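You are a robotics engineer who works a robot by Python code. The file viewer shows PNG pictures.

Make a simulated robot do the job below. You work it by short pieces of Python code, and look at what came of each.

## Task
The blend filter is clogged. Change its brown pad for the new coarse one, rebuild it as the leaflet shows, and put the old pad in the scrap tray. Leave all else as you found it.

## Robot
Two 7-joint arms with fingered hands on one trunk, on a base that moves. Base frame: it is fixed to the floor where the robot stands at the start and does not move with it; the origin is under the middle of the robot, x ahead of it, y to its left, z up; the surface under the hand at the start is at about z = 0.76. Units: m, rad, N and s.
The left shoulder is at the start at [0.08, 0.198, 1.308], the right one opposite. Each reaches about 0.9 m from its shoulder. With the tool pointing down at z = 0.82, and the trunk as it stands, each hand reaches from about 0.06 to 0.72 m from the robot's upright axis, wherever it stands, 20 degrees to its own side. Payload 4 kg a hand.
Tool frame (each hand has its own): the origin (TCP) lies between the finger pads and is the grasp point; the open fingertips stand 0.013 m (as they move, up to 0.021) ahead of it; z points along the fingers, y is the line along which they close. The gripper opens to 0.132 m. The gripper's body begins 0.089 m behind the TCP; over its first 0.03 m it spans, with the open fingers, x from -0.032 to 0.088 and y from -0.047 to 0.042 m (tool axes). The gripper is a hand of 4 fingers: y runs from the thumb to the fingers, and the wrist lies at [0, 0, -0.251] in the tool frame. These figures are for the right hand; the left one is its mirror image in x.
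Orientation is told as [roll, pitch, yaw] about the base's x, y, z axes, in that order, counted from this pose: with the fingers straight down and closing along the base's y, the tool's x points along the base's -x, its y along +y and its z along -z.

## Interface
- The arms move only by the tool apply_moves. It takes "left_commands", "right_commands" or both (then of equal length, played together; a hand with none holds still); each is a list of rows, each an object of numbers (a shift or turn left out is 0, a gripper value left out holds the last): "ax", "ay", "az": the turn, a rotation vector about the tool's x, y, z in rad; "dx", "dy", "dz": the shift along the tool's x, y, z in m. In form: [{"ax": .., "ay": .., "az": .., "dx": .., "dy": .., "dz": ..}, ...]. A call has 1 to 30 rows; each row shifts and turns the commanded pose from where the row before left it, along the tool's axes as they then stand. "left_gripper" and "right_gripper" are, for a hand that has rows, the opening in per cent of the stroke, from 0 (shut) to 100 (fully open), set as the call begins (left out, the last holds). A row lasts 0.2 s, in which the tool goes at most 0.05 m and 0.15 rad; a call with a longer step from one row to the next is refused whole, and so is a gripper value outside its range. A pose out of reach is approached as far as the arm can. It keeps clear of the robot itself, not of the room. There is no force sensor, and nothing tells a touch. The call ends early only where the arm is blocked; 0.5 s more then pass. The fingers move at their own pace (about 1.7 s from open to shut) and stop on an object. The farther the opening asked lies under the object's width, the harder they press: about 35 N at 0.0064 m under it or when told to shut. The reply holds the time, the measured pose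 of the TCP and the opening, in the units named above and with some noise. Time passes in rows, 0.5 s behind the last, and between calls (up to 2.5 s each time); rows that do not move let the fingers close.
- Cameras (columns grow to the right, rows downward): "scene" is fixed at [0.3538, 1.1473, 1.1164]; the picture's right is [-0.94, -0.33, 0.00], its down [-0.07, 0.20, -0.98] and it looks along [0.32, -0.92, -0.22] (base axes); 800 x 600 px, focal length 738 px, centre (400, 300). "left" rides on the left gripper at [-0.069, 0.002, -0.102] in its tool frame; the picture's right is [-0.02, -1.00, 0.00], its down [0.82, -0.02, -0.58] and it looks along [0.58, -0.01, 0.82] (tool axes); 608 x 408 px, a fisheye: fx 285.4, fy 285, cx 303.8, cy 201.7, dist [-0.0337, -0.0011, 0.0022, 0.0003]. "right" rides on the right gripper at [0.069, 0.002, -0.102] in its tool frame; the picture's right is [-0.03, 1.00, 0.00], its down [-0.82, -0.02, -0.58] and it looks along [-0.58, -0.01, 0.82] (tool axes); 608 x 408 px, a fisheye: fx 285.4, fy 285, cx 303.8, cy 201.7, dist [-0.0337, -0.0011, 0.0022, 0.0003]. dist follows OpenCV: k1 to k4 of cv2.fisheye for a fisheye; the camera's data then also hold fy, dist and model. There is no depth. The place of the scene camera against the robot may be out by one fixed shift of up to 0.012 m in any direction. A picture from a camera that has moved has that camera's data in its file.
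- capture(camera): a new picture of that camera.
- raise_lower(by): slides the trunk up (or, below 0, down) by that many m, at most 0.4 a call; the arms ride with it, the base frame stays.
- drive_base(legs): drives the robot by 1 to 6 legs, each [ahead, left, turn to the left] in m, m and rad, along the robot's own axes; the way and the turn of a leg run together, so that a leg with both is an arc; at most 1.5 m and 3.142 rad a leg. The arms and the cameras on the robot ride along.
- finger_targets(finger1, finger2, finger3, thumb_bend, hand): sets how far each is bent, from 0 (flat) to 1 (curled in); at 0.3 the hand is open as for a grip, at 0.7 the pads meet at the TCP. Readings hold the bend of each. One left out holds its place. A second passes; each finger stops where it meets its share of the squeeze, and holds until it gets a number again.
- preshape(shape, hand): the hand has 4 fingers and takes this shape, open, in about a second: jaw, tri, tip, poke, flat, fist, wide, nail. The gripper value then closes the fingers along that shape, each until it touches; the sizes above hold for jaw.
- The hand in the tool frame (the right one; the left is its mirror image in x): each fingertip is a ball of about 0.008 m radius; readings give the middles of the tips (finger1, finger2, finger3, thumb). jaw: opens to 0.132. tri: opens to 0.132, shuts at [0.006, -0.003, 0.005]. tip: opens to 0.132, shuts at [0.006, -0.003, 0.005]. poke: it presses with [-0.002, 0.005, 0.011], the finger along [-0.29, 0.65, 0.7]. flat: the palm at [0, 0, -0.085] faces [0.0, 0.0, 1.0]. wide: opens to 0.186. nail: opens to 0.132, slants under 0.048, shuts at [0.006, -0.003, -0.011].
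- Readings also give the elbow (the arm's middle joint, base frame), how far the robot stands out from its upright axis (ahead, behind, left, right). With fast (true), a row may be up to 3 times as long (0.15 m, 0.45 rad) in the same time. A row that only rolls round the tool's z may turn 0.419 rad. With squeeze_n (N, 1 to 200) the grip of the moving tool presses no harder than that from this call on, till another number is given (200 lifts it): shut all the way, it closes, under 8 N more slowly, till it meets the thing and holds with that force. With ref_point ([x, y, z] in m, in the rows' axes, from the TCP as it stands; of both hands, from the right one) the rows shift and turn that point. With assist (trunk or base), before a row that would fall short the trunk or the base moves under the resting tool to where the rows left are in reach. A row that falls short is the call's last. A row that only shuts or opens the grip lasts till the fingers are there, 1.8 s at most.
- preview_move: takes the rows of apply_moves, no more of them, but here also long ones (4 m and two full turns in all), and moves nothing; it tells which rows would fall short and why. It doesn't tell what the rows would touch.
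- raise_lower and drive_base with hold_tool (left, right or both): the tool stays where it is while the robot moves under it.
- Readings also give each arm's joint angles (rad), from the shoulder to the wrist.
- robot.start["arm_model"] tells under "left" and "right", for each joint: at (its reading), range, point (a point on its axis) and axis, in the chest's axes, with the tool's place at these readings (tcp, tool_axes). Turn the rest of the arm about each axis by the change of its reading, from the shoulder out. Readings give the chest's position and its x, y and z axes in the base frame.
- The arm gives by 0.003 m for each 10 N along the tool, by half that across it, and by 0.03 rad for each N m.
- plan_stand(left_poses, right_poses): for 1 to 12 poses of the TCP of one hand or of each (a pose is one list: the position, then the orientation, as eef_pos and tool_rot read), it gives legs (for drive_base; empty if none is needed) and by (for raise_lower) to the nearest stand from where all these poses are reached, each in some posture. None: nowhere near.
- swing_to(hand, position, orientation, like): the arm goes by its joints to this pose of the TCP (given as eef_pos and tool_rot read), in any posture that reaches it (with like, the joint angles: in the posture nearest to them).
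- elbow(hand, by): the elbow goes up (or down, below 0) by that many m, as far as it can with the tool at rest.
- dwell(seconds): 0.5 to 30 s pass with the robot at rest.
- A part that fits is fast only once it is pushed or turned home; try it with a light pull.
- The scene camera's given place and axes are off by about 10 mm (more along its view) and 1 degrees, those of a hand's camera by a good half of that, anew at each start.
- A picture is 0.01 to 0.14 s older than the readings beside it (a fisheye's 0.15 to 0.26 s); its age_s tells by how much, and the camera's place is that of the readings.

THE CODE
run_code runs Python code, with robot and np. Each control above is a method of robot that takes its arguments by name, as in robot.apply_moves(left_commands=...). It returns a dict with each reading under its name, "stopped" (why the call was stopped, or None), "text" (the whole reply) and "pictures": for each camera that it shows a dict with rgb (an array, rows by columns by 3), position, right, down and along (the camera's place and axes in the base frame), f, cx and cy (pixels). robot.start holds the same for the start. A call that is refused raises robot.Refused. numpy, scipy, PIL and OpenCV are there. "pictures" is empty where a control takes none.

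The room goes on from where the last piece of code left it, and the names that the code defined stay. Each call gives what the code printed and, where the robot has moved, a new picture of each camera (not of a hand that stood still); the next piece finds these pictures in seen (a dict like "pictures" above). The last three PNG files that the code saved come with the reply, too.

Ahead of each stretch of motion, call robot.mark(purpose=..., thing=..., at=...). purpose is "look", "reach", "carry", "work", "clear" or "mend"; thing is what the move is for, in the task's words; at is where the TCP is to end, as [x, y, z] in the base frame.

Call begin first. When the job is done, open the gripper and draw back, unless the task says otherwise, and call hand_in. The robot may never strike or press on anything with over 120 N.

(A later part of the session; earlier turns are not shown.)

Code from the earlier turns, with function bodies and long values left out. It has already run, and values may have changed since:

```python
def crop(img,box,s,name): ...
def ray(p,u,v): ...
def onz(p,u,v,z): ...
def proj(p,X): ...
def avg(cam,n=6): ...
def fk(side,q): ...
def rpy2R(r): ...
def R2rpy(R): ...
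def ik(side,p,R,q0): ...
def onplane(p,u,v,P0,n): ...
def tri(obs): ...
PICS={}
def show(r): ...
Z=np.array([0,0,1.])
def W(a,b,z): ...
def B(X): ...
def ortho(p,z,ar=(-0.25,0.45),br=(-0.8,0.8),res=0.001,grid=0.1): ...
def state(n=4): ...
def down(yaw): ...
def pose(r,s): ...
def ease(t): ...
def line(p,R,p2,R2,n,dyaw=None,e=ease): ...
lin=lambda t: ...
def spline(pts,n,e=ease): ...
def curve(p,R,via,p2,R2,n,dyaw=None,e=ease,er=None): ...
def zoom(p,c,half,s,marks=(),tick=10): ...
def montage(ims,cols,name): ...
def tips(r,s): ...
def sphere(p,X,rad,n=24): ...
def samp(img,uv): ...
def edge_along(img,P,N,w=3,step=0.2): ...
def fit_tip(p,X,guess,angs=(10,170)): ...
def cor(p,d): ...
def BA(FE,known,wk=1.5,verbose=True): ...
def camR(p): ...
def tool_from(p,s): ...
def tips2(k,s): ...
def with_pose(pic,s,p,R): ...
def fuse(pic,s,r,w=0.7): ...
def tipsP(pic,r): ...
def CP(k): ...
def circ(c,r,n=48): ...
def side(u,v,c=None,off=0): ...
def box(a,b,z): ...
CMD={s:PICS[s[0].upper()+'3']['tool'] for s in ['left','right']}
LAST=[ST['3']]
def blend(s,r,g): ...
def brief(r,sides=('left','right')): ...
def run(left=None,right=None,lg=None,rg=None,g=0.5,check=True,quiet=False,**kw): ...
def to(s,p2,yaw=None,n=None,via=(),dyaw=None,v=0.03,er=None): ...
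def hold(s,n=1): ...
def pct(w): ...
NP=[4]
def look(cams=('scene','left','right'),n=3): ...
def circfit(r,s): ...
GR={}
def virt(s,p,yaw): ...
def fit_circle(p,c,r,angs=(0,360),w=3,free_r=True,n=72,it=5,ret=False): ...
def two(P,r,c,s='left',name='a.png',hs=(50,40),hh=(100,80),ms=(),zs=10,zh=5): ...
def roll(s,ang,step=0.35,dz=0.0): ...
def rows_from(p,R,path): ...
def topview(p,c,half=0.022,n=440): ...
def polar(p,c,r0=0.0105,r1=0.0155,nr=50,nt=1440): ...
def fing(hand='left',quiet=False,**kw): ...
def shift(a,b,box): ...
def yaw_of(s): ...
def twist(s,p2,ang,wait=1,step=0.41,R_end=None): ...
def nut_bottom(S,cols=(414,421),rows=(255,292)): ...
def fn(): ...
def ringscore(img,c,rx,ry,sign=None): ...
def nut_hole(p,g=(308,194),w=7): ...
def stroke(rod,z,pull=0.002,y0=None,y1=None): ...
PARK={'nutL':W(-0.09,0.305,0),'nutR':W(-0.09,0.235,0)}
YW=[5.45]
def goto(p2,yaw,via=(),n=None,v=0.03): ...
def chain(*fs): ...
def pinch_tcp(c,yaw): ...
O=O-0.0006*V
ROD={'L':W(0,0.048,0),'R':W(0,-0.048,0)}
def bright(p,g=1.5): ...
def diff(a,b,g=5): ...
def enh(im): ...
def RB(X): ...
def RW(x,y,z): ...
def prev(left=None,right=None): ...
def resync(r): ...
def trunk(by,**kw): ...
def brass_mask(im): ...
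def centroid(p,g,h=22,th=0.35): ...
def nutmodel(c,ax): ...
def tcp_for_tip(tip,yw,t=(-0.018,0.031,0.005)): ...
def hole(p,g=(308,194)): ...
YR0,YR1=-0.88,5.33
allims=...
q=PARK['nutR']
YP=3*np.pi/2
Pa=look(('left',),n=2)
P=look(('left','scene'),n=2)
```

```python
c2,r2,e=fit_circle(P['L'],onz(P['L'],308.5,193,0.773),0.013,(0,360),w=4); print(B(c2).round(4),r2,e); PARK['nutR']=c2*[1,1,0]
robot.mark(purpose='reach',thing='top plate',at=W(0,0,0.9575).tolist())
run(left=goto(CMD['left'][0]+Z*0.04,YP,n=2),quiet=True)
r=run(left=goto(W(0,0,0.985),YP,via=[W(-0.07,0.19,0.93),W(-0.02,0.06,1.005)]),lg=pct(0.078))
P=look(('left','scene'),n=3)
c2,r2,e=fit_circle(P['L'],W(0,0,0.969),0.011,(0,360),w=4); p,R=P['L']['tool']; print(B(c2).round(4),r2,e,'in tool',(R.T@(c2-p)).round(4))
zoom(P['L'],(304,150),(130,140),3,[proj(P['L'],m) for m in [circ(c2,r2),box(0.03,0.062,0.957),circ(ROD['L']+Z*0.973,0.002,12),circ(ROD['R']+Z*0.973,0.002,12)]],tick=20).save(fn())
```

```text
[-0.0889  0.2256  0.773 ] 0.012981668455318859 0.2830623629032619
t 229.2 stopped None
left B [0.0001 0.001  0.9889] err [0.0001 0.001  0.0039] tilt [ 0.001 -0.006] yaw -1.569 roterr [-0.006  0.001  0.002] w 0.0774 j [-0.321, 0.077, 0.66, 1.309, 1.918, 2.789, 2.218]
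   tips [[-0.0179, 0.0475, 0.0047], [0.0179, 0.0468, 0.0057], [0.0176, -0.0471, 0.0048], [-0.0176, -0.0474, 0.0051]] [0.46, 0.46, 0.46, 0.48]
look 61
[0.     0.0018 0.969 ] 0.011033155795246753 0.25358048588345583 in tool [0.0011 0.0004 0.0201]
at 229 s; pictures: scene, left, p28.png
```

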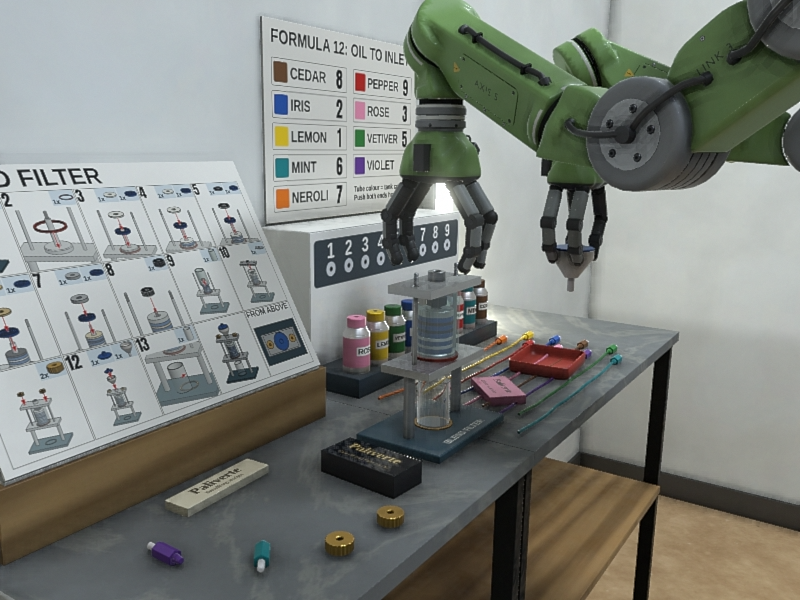

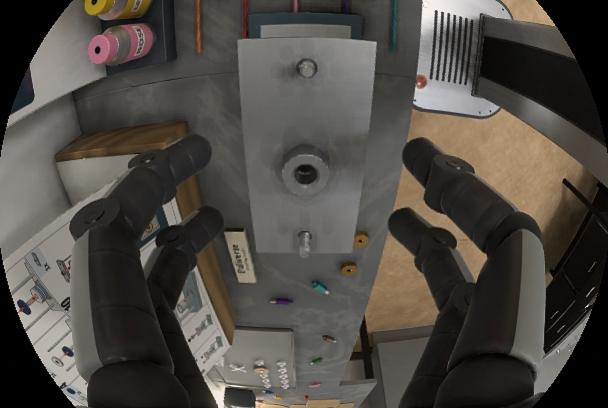

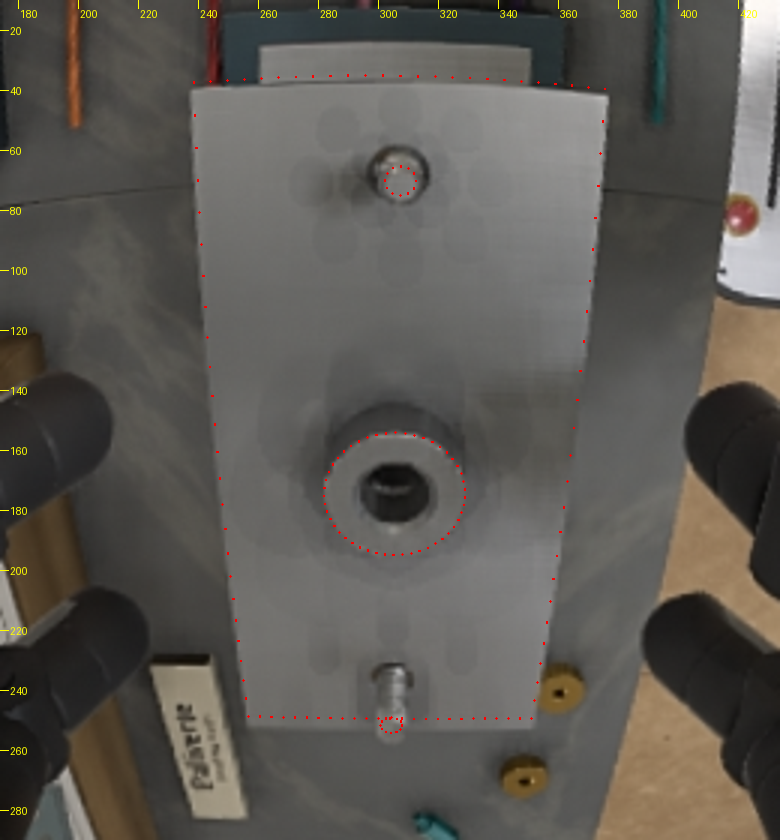

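```python
r=run(left=goto(W(0,0,0.9575),YP,n=4))
r=run(left=hold('left'),lg=0,squeeze_n=25,g=0.3)
GR['plate']=CMD['left']; Pg=look(('left',),n=2)
robot.mark(purpose='carry',thing='top plate',at=W(-0.083,0.259,0.784).tolist())
r=run(left=goto(CMD['left'][0]+Z*0.045,YP,n=7))
P=look(('left','scene'),n=3)
montage([zoom(Pg['L'],(304,170),(110,130),2,tick=20),zoom(P['L'],(304,170),(110,130),2,tick=20),zoom(P['S'],(437,270),(60,52),5)],3,fn())
```

```text
t 230.6 stopped None
left B [ 0.0001 -0.0004  0.9589] err [ 0.0001 -0.0004  0.0014] tilt [ 0.    -0.006] yaw -1.569 roterr [-0.006  0.002  0.002] w 0.0774 j [-0.323, 0.11, 0.52, 1.349, 2.079, 2.604, 2.381]
   tips [[-0.0179, 0.0475, 0.0047], [0.0179, 0.0468, 0.0057], [0.0176, -0.0471, 0.0048], [-0.0176, -0.0474, 0.0051]] [0.46, 0.46, 0.46, 0.48]
t 233.0 stopped None
left B [-0.     -0.0006  0.9586] err [-0.0001 -0.0004  0.0004] tilt [ 0.001 -0.007] yaw -1.569 roterr [-0.004  0.     0.001] w 0.0532 j [-0.323, 0.11, 0.518, 1.351, 2.08, 2.604, 2.382]
   tips [[-0.0181, 0.0358, 0.0054], [0.0177, 0.0355, 0.0046], [0.0183, -0.0347, 0.0041], [-0.0183, -0.0338, 0.0053]] [0.53, 0.53, 0.55, 0.54]
look 62
t 234.9 stopped None
left B [-0.0002 -0.0012  1.005 ] err [-0.0002 -0.0009  0.0017] tilt [-0.005  0.   ] yaw -1.569 roterr [0.001 0.005 0.002] w 0.0532 j [-0.323, 0.042, 0.778, 1.23, 1.874, 2.833, 2.176]
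   tips [[-0.0181, 0.0358, 0.0054], [0.0177, 0.0355, 0.0046], [0.0183, -0.0347, 0.0041], [-0.0181, -0.0327, 0.0043]] [0.53, 0.53, 0.55, 0.54]
look 63
at 235 s; pictures: scene, left, p29.png
```

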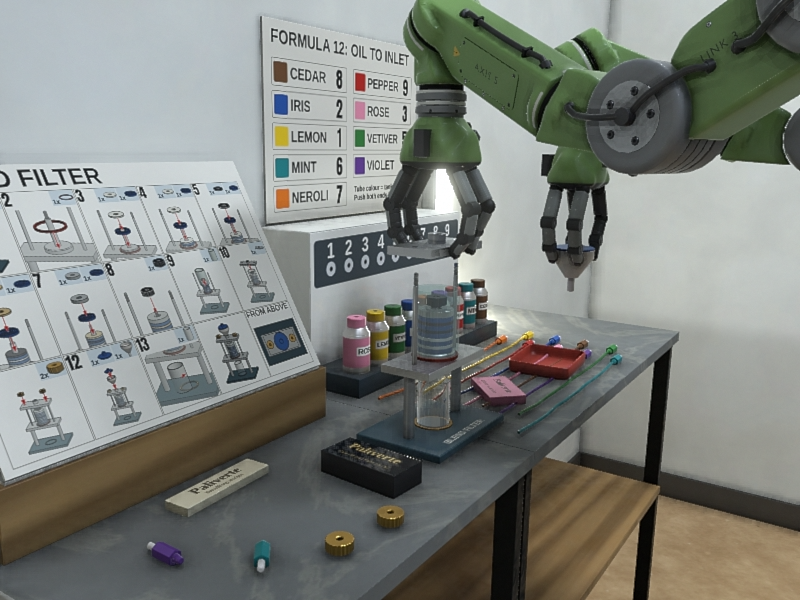

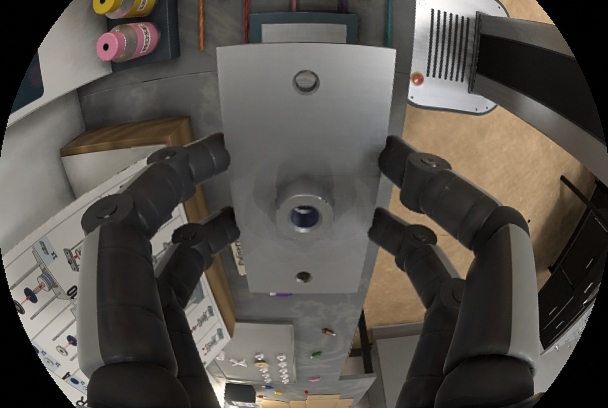

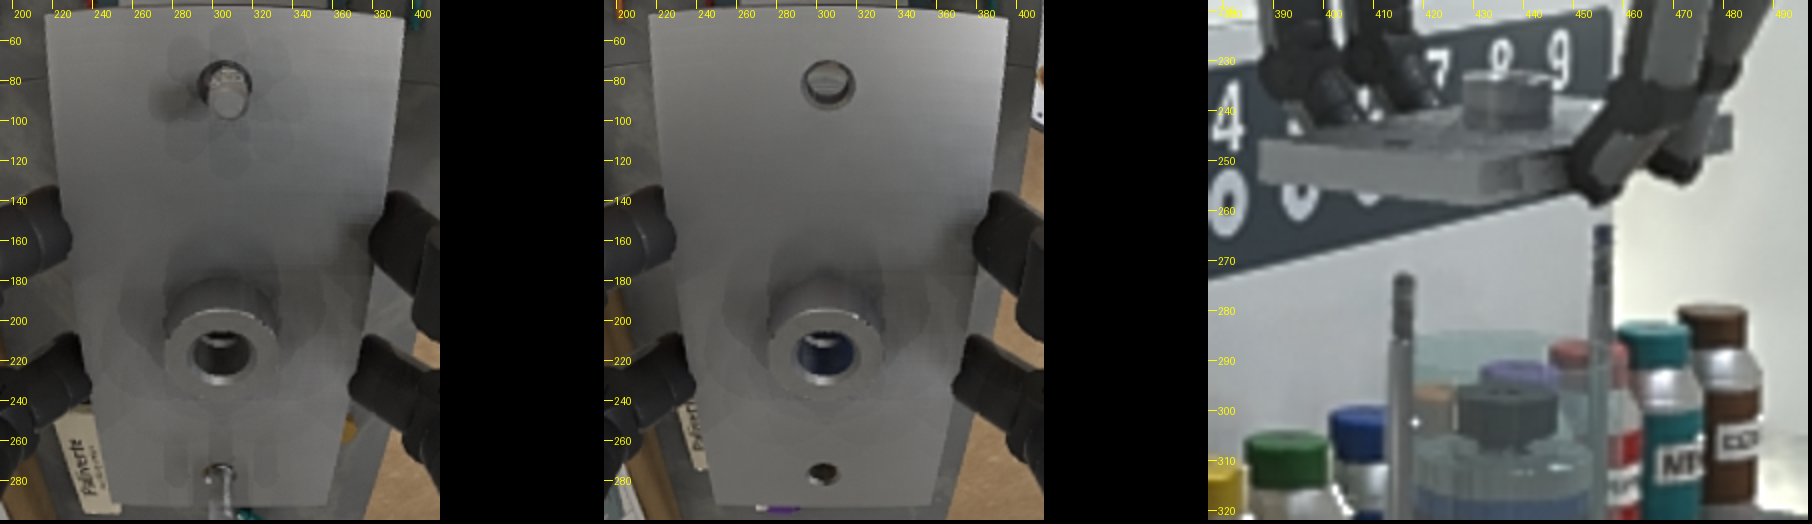

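```python
q=(PARK['nutL']+PARK['nutR'])/2; PARK['plate']=q
r=run(left=goto(q+Z*0.797,YP,via=[W(-0.02,0.10,1.005),W(-0.065,0.225,0.94),q+Z*0.85],v=0.028))
P=look(('left','scene'),n=2)
r=run(left=goto(q+Z*0.7842,YP,n=3),g=0)
robot.mark(purpose='clear',thing='top plate',at=(q+Z*0.82).tolist())
r=run(left=hold('left'),lg=pct(0.076),g=0.3); GR['plate_park']=CMD['left']
P=look(('left','scene'),n=2); KEY={'plate_park':str(NP[0]-1),'plate_grip':'62'}
c=proj(P['S'],q+Z*0.775)[0]
montage([zoom(P['L'],(304,170),(110,130),2,tick=20),zoom(P['S'],c,(90,52),5)],2,fn())
```

```text
t 239.2 stopped None
left B [-0.0812  0.2594  0.7964] err [ 0.0023  0.0002 -0.0006] tilt [-0.001  0.006] yaw -1.571 roterr [ 0.006 -0.001 -0.   ] w 0.0532 j [0.332, -0.079, 0.281, 1.388, 2.508, 1.937, 2.161]
   tips [[-0.0181, 0.0358, 0.0054], [0.0177, 0.0355, 0.0046], [0.0183, -0.0347, 0.0041], [-0.0181, -0.0327, 0.0043]] [0.53, 0.53, 0.55, 0.54]
look 64
t 240.2 stopped None
left B [-0.0833  0.2606  0.7851] err [0.0002 0.0014 0.0009] tilt [0.007 0.   ] yaw -1.572 roterr [-0.002 -0.007 -0.001] w 0.0535 j [0.34, -0.066, 0.258, 1.367, 2.541, 1.885, 2.176]
   tips [[-0.0181, 0.0358, 0.0054], [0.0177, 0.0355, 0.0046], [0.0183, -0.0347, 0.0041], [-0.0181, -0.0327, 0.0043]] [0.53, 0.53, 0.55, 0.54]
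t 241.9 stopped None
left B [-0.0828  0.259   0.7841] err [ 0.0007 -0.0001 -0.0001] tilt [ 0.005 -0.002] yaw -1.572 roterr [-0.003 -0.004 -0.001] w 0.0749 j [0.339, -0.065, 0.255, 1.361, 2.545, 1.878, 2.182]
   tips [[-0.0178, 0.0462, 0.0048], [0.0185, 0.046, 0.0045], [0.0185, -0.0458, 0.0052], [-0.0188, -0.046, 0.0048]] [0.47, 0.47, 0.47, 0.48]
look 65
at 242 s; pictures: scene, left, p30.png
```

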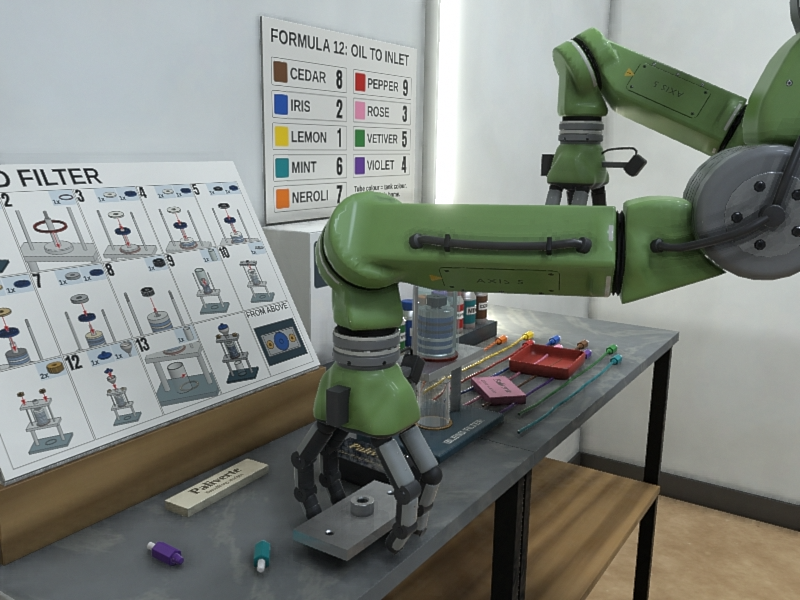

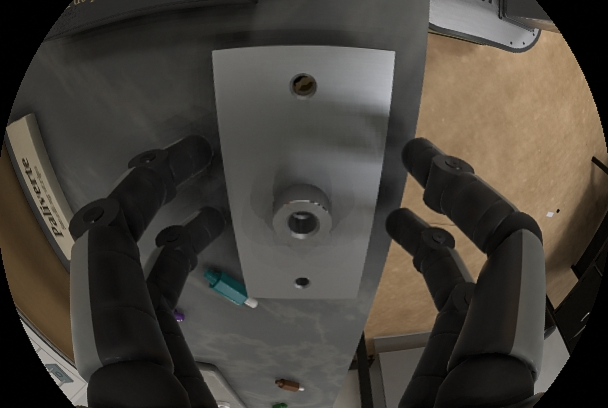

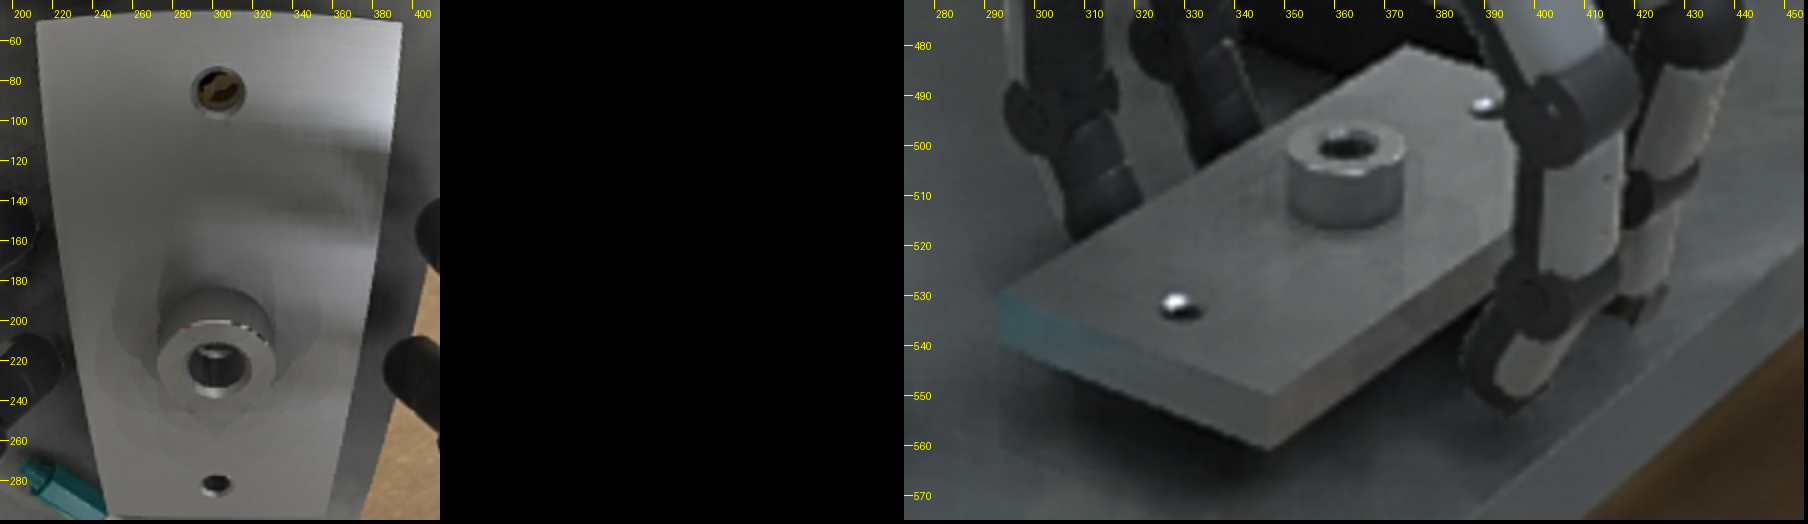

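```python
robot.mark(purpose='reach',thing='glass tube',at=W(0,0,0.936).tolist())
q=PARK['plate']
r=run(left=chain(lambda:goto(q+Z*0.82,YP,n=2),lambda:goto(W(0,0,0.975),YP,via=[W(-0.065,0.21,0.93),W(-0.02,0.07,1.0)])),lg=pct(0.068))
P=look(('left','scene'),n=3)
ms=[circ(W(0,0,0.947),0.028),circ(W(0,0,0.941),0.0125),circ(W(0,0,0.922),0.022)]
montage([zoom(P['L'],(304,165),(80,80),5,[proj(P['L'],m) for m in ms],tick=20),zoom(P['S'],(437,310),(40,50),8,[proj(P['S'],m) for m in ms])],2,fn())
```

```text
t 246.2 stopped None
left B [-0.0007  0.0012  0.9748] err [-0.0007  0.0012 -0.0002] tilt [ 0.005 -0.002] yaw -1.572 roterr [-0.003 -0.004 -0.001] w 0.0678 j [-0.323, 0.126, 0.51, 1.398, 1.951, 2.747, 2.253]
   tips [[-0.0178, 0.0405, 0.005], [0.0183, 0.0419, 0.0049], [0.0176, -0.041, 0.0051], [-0.0176, -0.042, 0.0054]] [0.5, 0.5, 0.5, 0.49]
look 66
at 246 s; pictures: scene, left, p31.png
```

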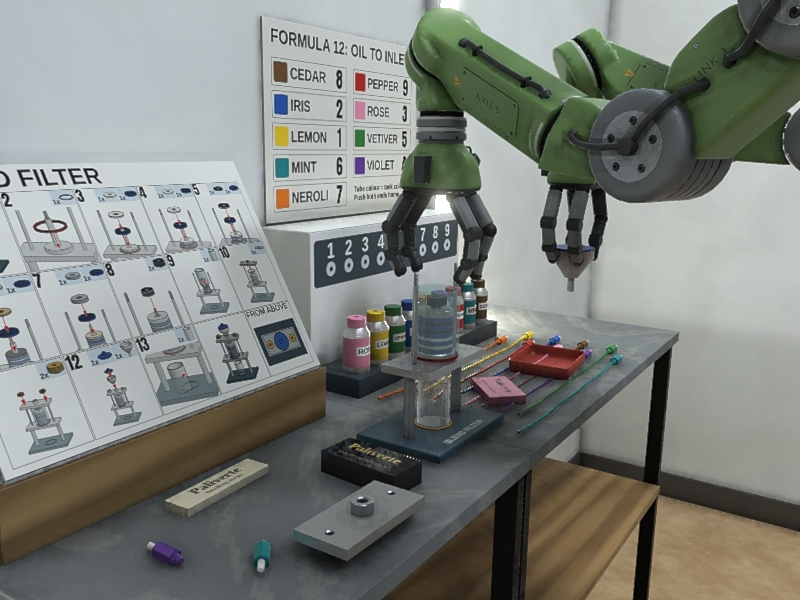

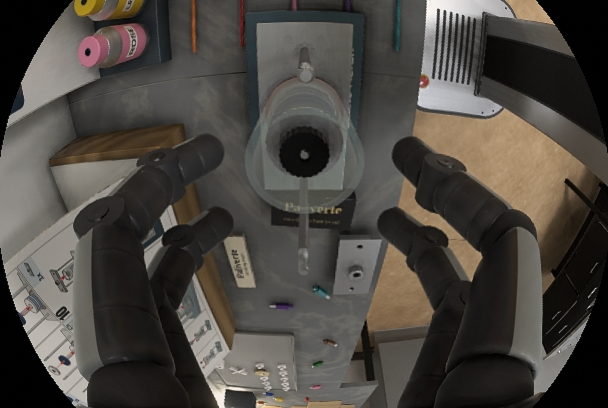

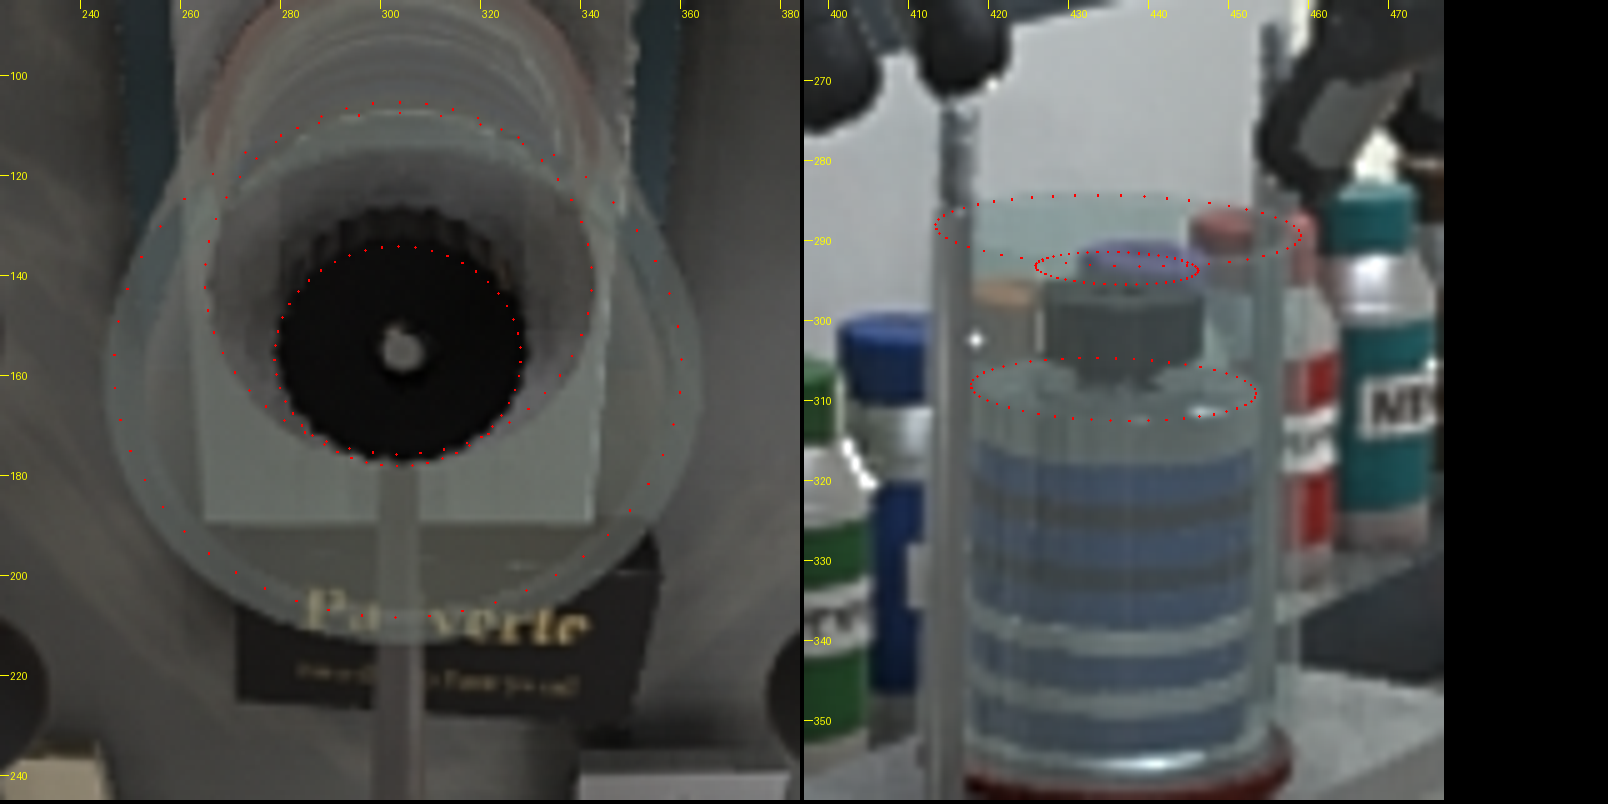

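```python
r=run(left=goto(W(0,0,0.936),YP,n=4),quiet=True)
r=run(left=hold('left'),lg=0,squeeze_n=15,g=0.3); circfit(r,'left')
GR['glass']=CMD['left']; Pg=look(('left','scene'),n=2); KEY['glass_grip']=str(NP[0]-1)
robot.mark(purpose='carry',thing='glass tube',at=W(0.035,0.26,0.832).tolist())
r=run(left=goto(CMD['left'][0]+Z*0.118,YP,n=12))
P=look(('left','scene'),n=3)
montage([zoom(Pg['L'],(304,170),(90,90),3,tick=20),zoom(P['L'],(304,170),(90,90),3,tick=20),zoom(P['S'],(437,270),(60,110),4,tick=20)],3,fn())
```

```text
t 249.4 stopped None
left B [-0.0012  0.0023  0.9347] err [-0.0006  0.0011 -0.0008] tilt [0. 0.] yaw -1.571 roterr [ 0.  0. -0.] w 0.0431 j [-0.323, 0.18, 0.321, 1.445, 2.131, 2.532, 2.433]
   tips [[-0.0183, 0.0304, 0.0053], [0.0177, 0.0292, 0.0053], [0.0183, -0.0273, 0.0054], [-0.0184, -0.0285, 0.005]] [0.56, 0.57, 0.58, 0.57]
tip circle: centre in tool [-0.0011  0.0008  0.0052] radius of thing 0.0261 res [ 0.0001 -0.0001  0.0001 -0.0001] B [-0.0004  0.0011  0.9294]
look 67
t 252.3 stopped None
left B [-0.0016  0.0006  1.0517] err [-0.0008 -0.0009 -0.0015] tilt [0. 0.] yaw -1.571 roterr [ 0. -0. -0.] w 0.0431 j [-0.323, -0.07, 1.168, 0.97, 1.827, 2.88, 2.128]
   tips [[-0.0183, 0.0304, 0.0053], [0.0177, 0.0292, 0.0053], [0.0183, -0.0273, 0.0054], [-0.0187, -0.0292, 0.0048]] [0.56, 0.57, 0.58, 0.57]
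look 68
at 252 s; pictures: scene, left, p32.png
```

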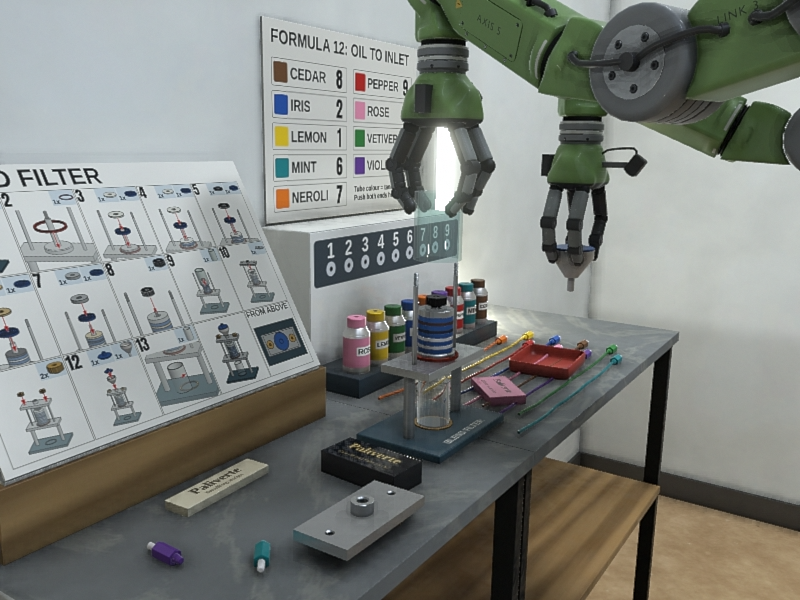

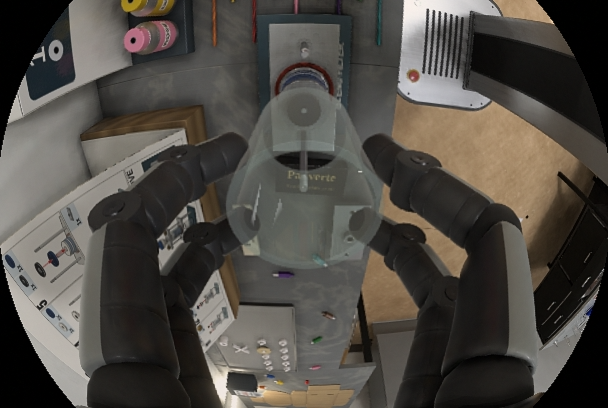

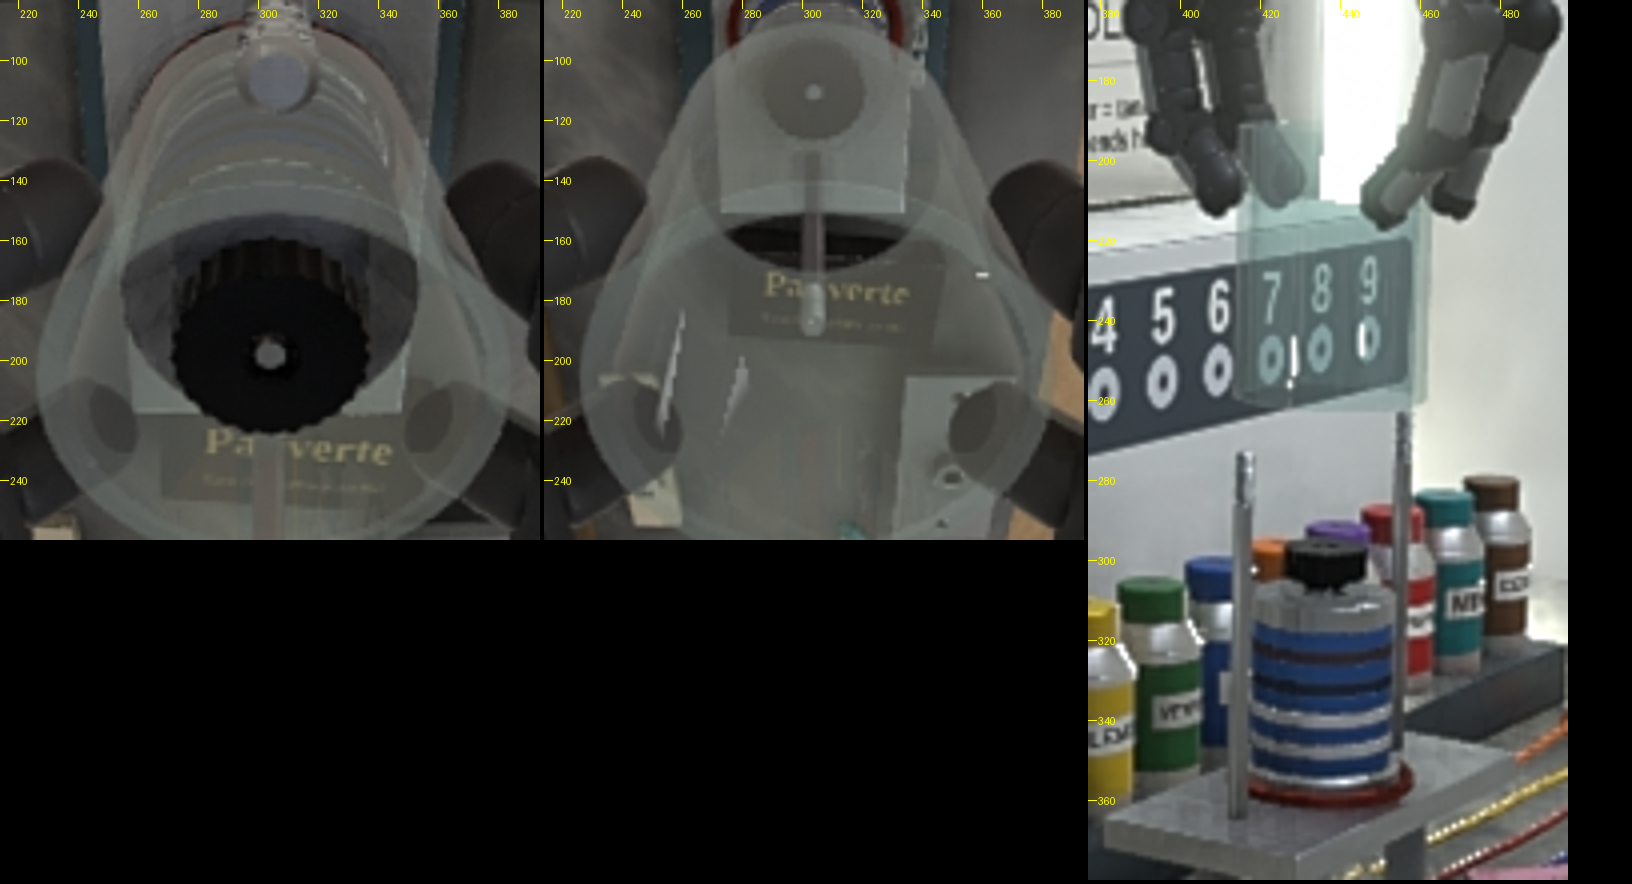

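```python
Sc=P['S']; nv=O-Sc['position']; nv[2]=0; nv/=np.linalg.norm(nv); lat=np.cross(nv,Z)
print(side(413.2,259),side(461.7,260.3),side(437,262.5,off=0.029),side(415,191),side(437,191.5,off=-0.029))
zb=side(437,262.5,off=0.029)[1]; GLH=LAST[0]['left_eef_pos'][2]-zb; print('bottom below TCP',GLH)
q=W(0.03,0.26,0); PARK['glass']=q
r=run(left=goto(q+Z*(0.76+GLH+0.012),YP,via=[W(0.003,0.11,1.05),W(0.022,0.225,0.99),q+Z*0.90],v=0.028))
r=run(left=goto(q+Z*(0.76+GLH-0.0005),YP,n=3),g=0)
robot.mark(purpose='clear',thing='glass tube',at=(q+Z*0.88).tolist())
r=run(left=hold('left'),lg=pct(0.068),g=0.3); GR['glass_park']=CMD['left']
P=look(('left','scene'),n=2); KEY['glass_park']=str(NP[0]-1)
```

```text
(-0.0291, 0.9831) (0.0299, 0.9831) (-0.0, 0.9842) (-0.0288, 1.0654) (-0.0025, 1.0635)
bottom below TCP 0.06750000000000012
t 256.6 stopped None
left B [0.0312 0.2581 0.8427] err [ 0.0012 -0.0019  0.0032] tilt [0. 0.] yaw -1.573 roterr [ 0.    -0.    -0.002] w 0.0429 j [0.251, 0.213, 0.424, 0.941, 2.522, 1.918, 2.25]
   tips [[-0.0183, 0.0299, 0.0042], [0.0177, 0.0292, 0.0053], [0.0181, -0.0284, 0.005], [-0.0187, -0.0292, 0.0048]] [0.57, 0.57, 0.58, 0.57]
t 257.6 stopped None
left B [0.0306 0.2602 0.8291] err [0.0006 0.0002 0.0021] tilt [0. 0.] yaw -1.571 roterr [ 0. -0. -0.] w 0.043 j [0.255, 0.237, 0.384, 0.915, 2.552, 1.859, 2.274]
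   tips [[-0.0183, 0.0299, 0.0042], [0.0177, 0.0292, 0.0053], [0.0181, -0.0284, 0.005], [-0.0186, -0.0294, 0.0054]] [0.57, 0.58, 0.58, 0.57]
t 259.4 stopped None
left B [0.0308 0.2603 0.827 ] err [ 0.0008  0.0003 -0.    ] tilt [0. 0.] yaw -1.571 roterr [ 0. -0. -0.] w 0.0678 j [0.255, 0.237, 0.384, 0.915, 2.553, 1.857, 2.276]
   tips [[-0.0178, 0.0423, 0.0052], [0.0178, 0.0412, 0.0046], [0.0177, -0.0418, 0.0055], [-0.0189, -0.0417, 0.0056]] [0.49, 0.5, 0.49, 0.5]
look 69
at 259 s; pictures: scene, left
```

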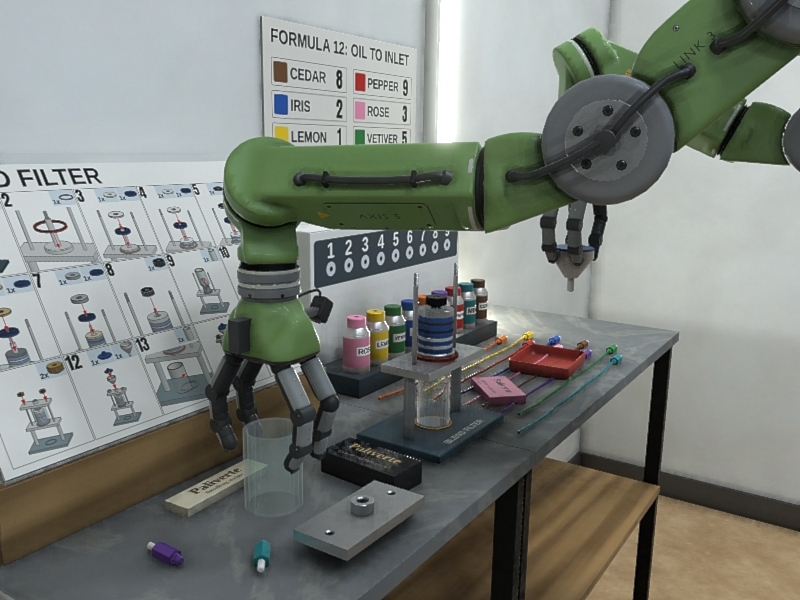

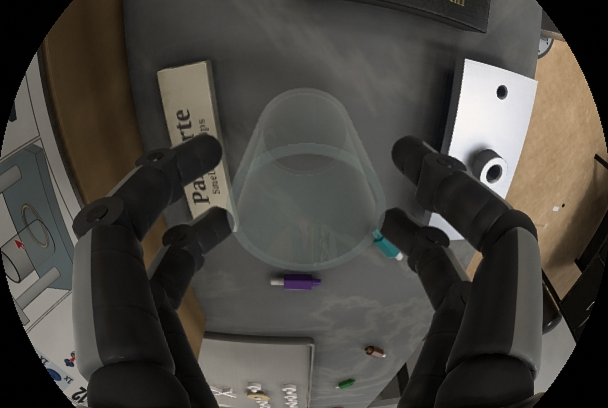

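```python
YB=np.pi/2; HB=0.82
robot.mark(purpose='reach',thing='black stack nut',at=W(0,0,0.94).tolist())
q=PARK['glass']
run(left=goto(q+Z*0.875,YP,n=3),quiet=True)
r=run(left=goto(W(0,0,1.0),YB-HB,via=[W(0.0,0.22,0.95),W(-0.01,0.09,1.005)],n=29),lg=pct(0.016))
P=look(('left','scene'),n=3)
c2,r2,e=fit_circle(P['L'],W(0,0,0.937),0.013,(0,360),w=4); p,R=P['L']['tool']; print(B(c2).round(4),r2,e,'in tool',(R.T@(c2-p)).round(4))
Sc=P['S']; print([side(436.5,v,off=o) for v,o in [(294.3,-0.013),(298.5,0.013),(306.3,0.013)]])
ms=[circ(c2,r2),circ(W(0,0,0.922),0.022)]
montage([zoom(bright(P['L']),(304,125),(50,50),5,[proj(P['L'],m) for m in ms],tick=20),zoom(bright(P['S'],1.3),(437,322),(30,36),11,[proj(P['S'],m) for m in ms],tick=5)],2,fn())
```

```text
t 267.5 stopped None
left B [ 0.001  -0.0007  0.9995] err [ 0.001  -0.0007 -0.0005] tilt [0.002 0.002] yaw 0.751 roterr [0.001 0.003 0.   ] w 0.0166 j [-0.326, -0.183, 1.384, 0.627, 2.295, 2.309, -1.36]
   tips [[-0.0185, 0.0162, 0.005], [0.0183, 0.0151, 0.0047], [0.0178, -0.017, 0.0045], [-0.0197, -0.0167, 0.0047]] [0.65, 0.66, 0.65, 0.65]
look 70
[0.001  0.0007 0.937 ] 0.013834355665590947 0.7048774272097666 in tool [-0.0012  0.0007  0.0627]
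[(0.0005, 0.9374), (0.0006, 0.9375), (0.0009, 0.9278)]
at 268 s; pictures: scene, left, p33.png
```

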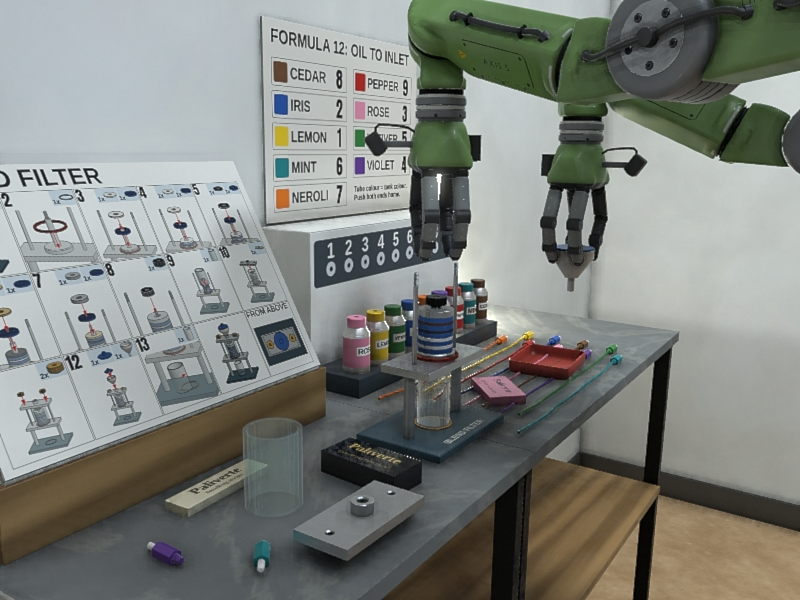

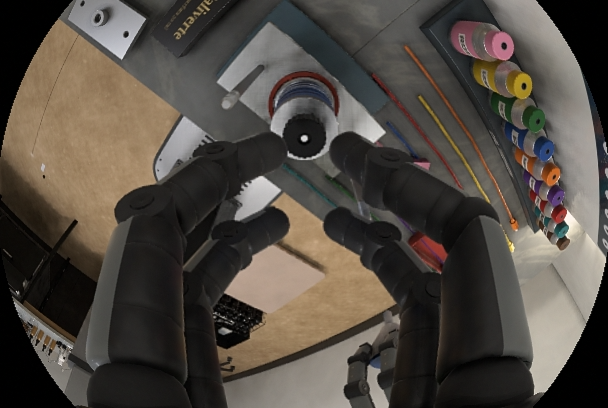

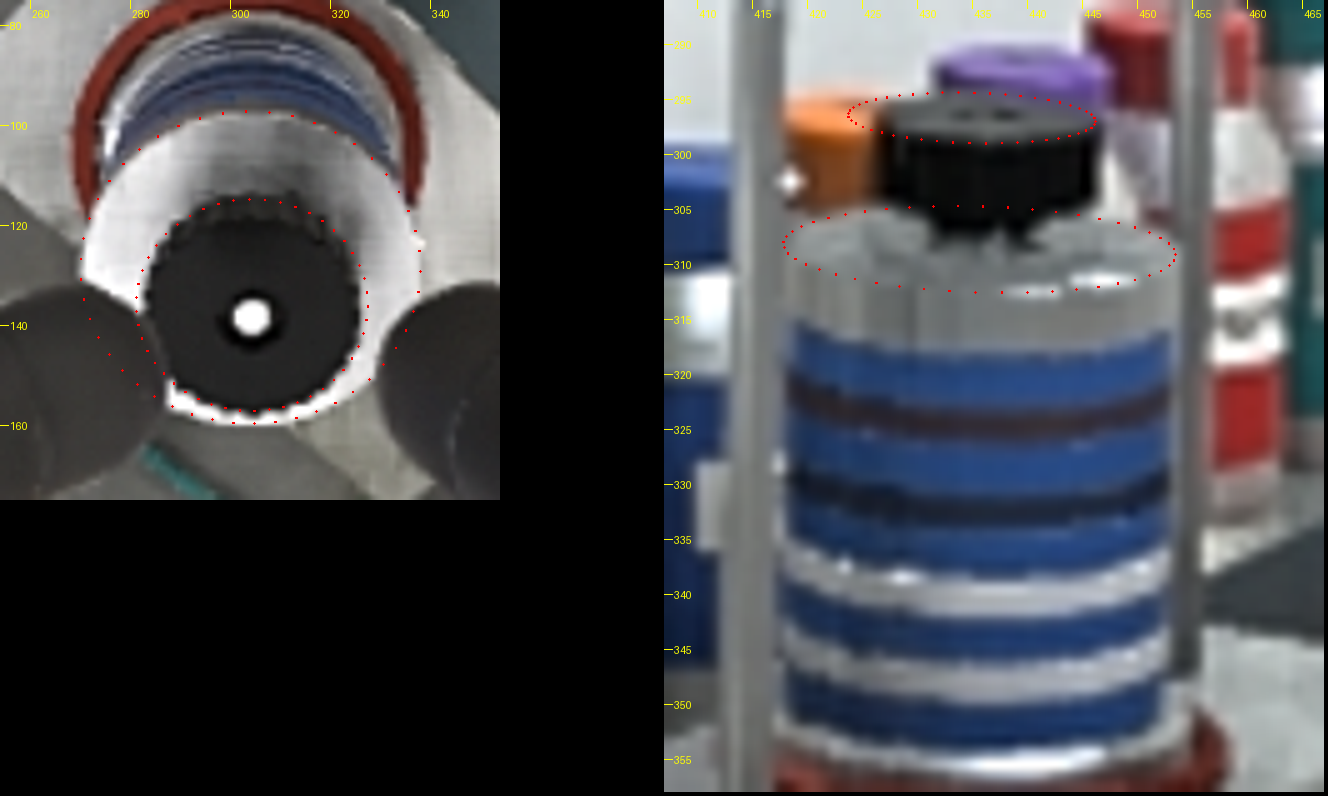

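```python
ROD['C']=W(0,0,0)
r=run(left=goto(W(0,0,0.9385),YB-HB,n=6))
Pa=look(('left','scene'),n=2); KEY['black0']=str(NP[0]-1)
robot.mark(purpose='work',thing='black stack nut (unscrew)',at=W(0,0,0.94).tolist())
r=run(left=twist('left',W(0,0,0.9385),2*HB,step=0.39),lg=0,squeeze_n=25,g=0); YW[0]=YB+HB
P=look(('left','scene'),n=2)
montage([zoom(bright(Pa['L']),(304,200),(70,50),4,tick=20),zoom(bright(P['L']),(304,200),(70,50),4,tick=20),zoom(bright(Pa['S'],1.3),(437,285),(46,33),6),zoom(bright(P['S'],1.3),(437,285),(46,33),6)],2,fn())
```

```text
t 269.5 stopped None
left B [0.0001 0.0019 0.9387] err [0.0001 0.0019 0.0002] tilt [0.002 0.002] yaw 0.751 roterr [0.001 0.003 0.   ] w 0.0166 j [-0.321, -0.183, 1.262, 0.62, 2.426, 2.098, -1.234]
   tips [[-0.0185, 0.0162, 0.005], [0.0183, 0.0151, 0.0047], [0.0178, -0.017, 0.0045], [-0.0197, -0.0167, 0.0047]] [0.65, 0.66, 0.65, 0.65]
look 71
t 271.8 stopped None
left B [-0.0006 -0.0005  0.9384] err [-0.0006 -0.0005 -0.0001] tilt [ 0.    -0.003] yaw 2.392 roterr [0.003 0.002 0.001] w 0.0004 j [-0.328, -0.124, 1.054, 0.845, 2.353, 2.217, 0.342]
   tips [[-0.0186, 0.0021, 0.0037], [0.0182, 0.0051, 0.0037], [0.0173, -0.0011, 0.002], [-0.0197, -0.0037, 0.0039]] [0.73, 0.72, 0.73, 0.7]
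look 72
at 272 s; pictures: scene, left, p34.png
```

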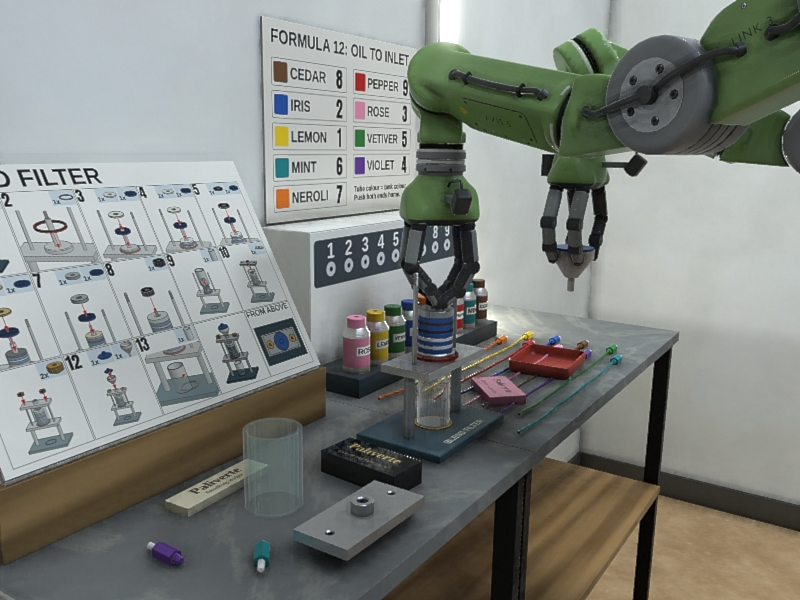

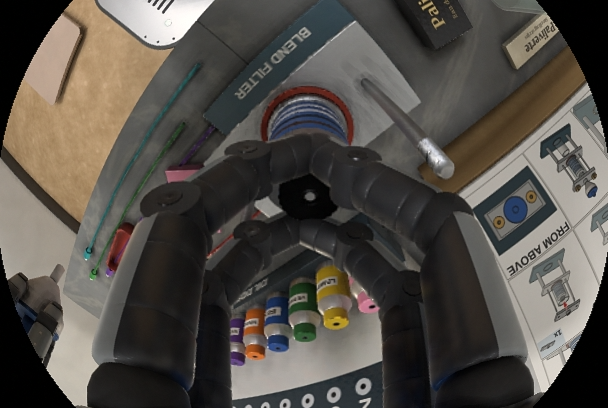

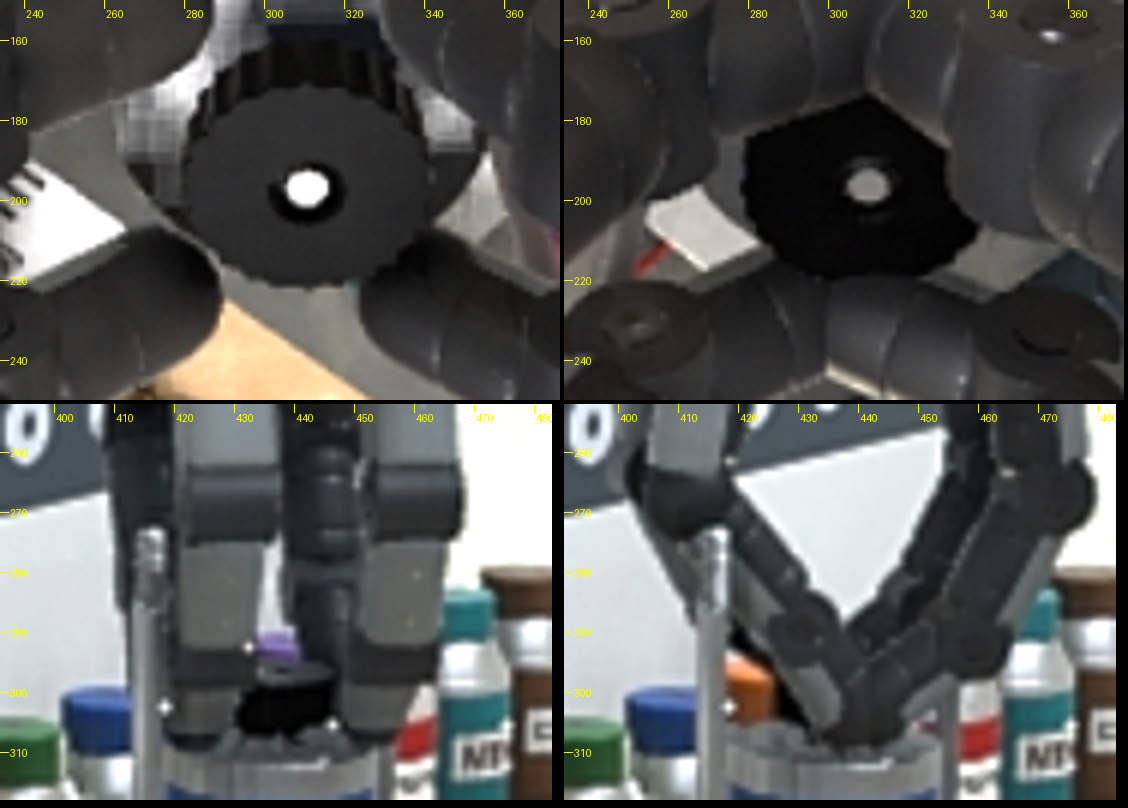

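```python
def black_h(p):
    img=p['rgb']; g=img.astype(float).mean(2)
    sub=g[180:215,295:325]; m=np.clip(sub-(sub.max()+np.median(sub))/2,0,None); yy,xx=np.mgrid[180:215,295:325]
    m=(m>0)*1.0; t=np.array([(xx*m).sum(),(yy*m).sum()])/m.sum()+0.5
    col=samp(img,np.stack([np.full(400,t[0]),t[1]+np.arange(400)*0.1],1)).mean(1)
    C=np.stack(np.meshgrid(t[0]+np.arange(-2,2.01,0.25),t[1]+np.arange(-4,9,0.1)),-1).reshape(-1,2)
    a,b=ringscore(img,C,9.6,7.9); s=np.clip(b.mean(2)-a.mean(2),-3,30).mean(1); h=C[s.argmax()]
    return t.round(1),h.round(1),round((t[1]-h[1])/1.33,2),int(m.sum())
print(black_h(PICS['L71']))
NB=[1]
def bstroke(z,pull):
    run(left=twist('left',W(0,0,z),-2*HB,step=0.39),lg=pct(0.016),g=0.3,quiet=True)
    p=avg('left',2); m=black_h(p)
    r=run(left=twist('left',W(0,0,z+pull),2*HB,step=0.39),lg=0,squeeze_n=25,g=0,quiet=True); NB[0]+=1
    p2=avg('left',1); m2=black_h(p2)
    print(NB[0],'t',r['t'],B(r['left_eef_pos']).round(4),round(yaw_of('left'),3),'open',m,'shut',m2[0],m2[3])
    return p,p2,m,m2
ims=[]
for i in range(5):
    p,p2,m,m2=bstroke(0.9388+0.0002*i,0.001); ims+=[zoom(bright(p),(308,197),32,3),zoom(bright(p2),(308,197),32,3)]
montage(ims[::2]+ims[1::2],5,fn())
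```

```text
(array([310.8, 197. ]), array([310.8, 198.2]), np.float64(-0.9), 63)
2 t 276.4 [ 0.0006 -0.0003  0.9395] 2.391 open (array([306.8, 197.4]), array([306.5, 198.7]), np.float64(-0.98), 64) shut [305.  195.2] 60
3 t 280.8 [ 0.0001 -0.0003  0.9392] 2.391 open (array([309.9, 195.1]), array([310.2, 196.3]), np.float64(-0.9), 64) shut [306.2 195.2] 64
4 t 285.2 [ 0.0001 -0.0005  0.9407] 2.392 open (array([309.2, 195.9]), array([309.2, 197.1]), np.float64(-0.9), 65) shut [307.6 194.1] 58
5 t 289.6 [ 0.0005 -0.0016  0.9394] 2.392 open (array([306.2, 195.8]), array([305.9, 196.9]), np.float64(-0.83), 64) shut [310.9 192.5] 72
6 t 294.1 [ 0.0008 -0.0007  0.9403] 2.393 open (array([309.5, 197.3]), array([309.5, 199.1]), np.float64(-1.35), 63) shut [312. 191.] 71
at 294 s; pictures: scene, p35.png
```

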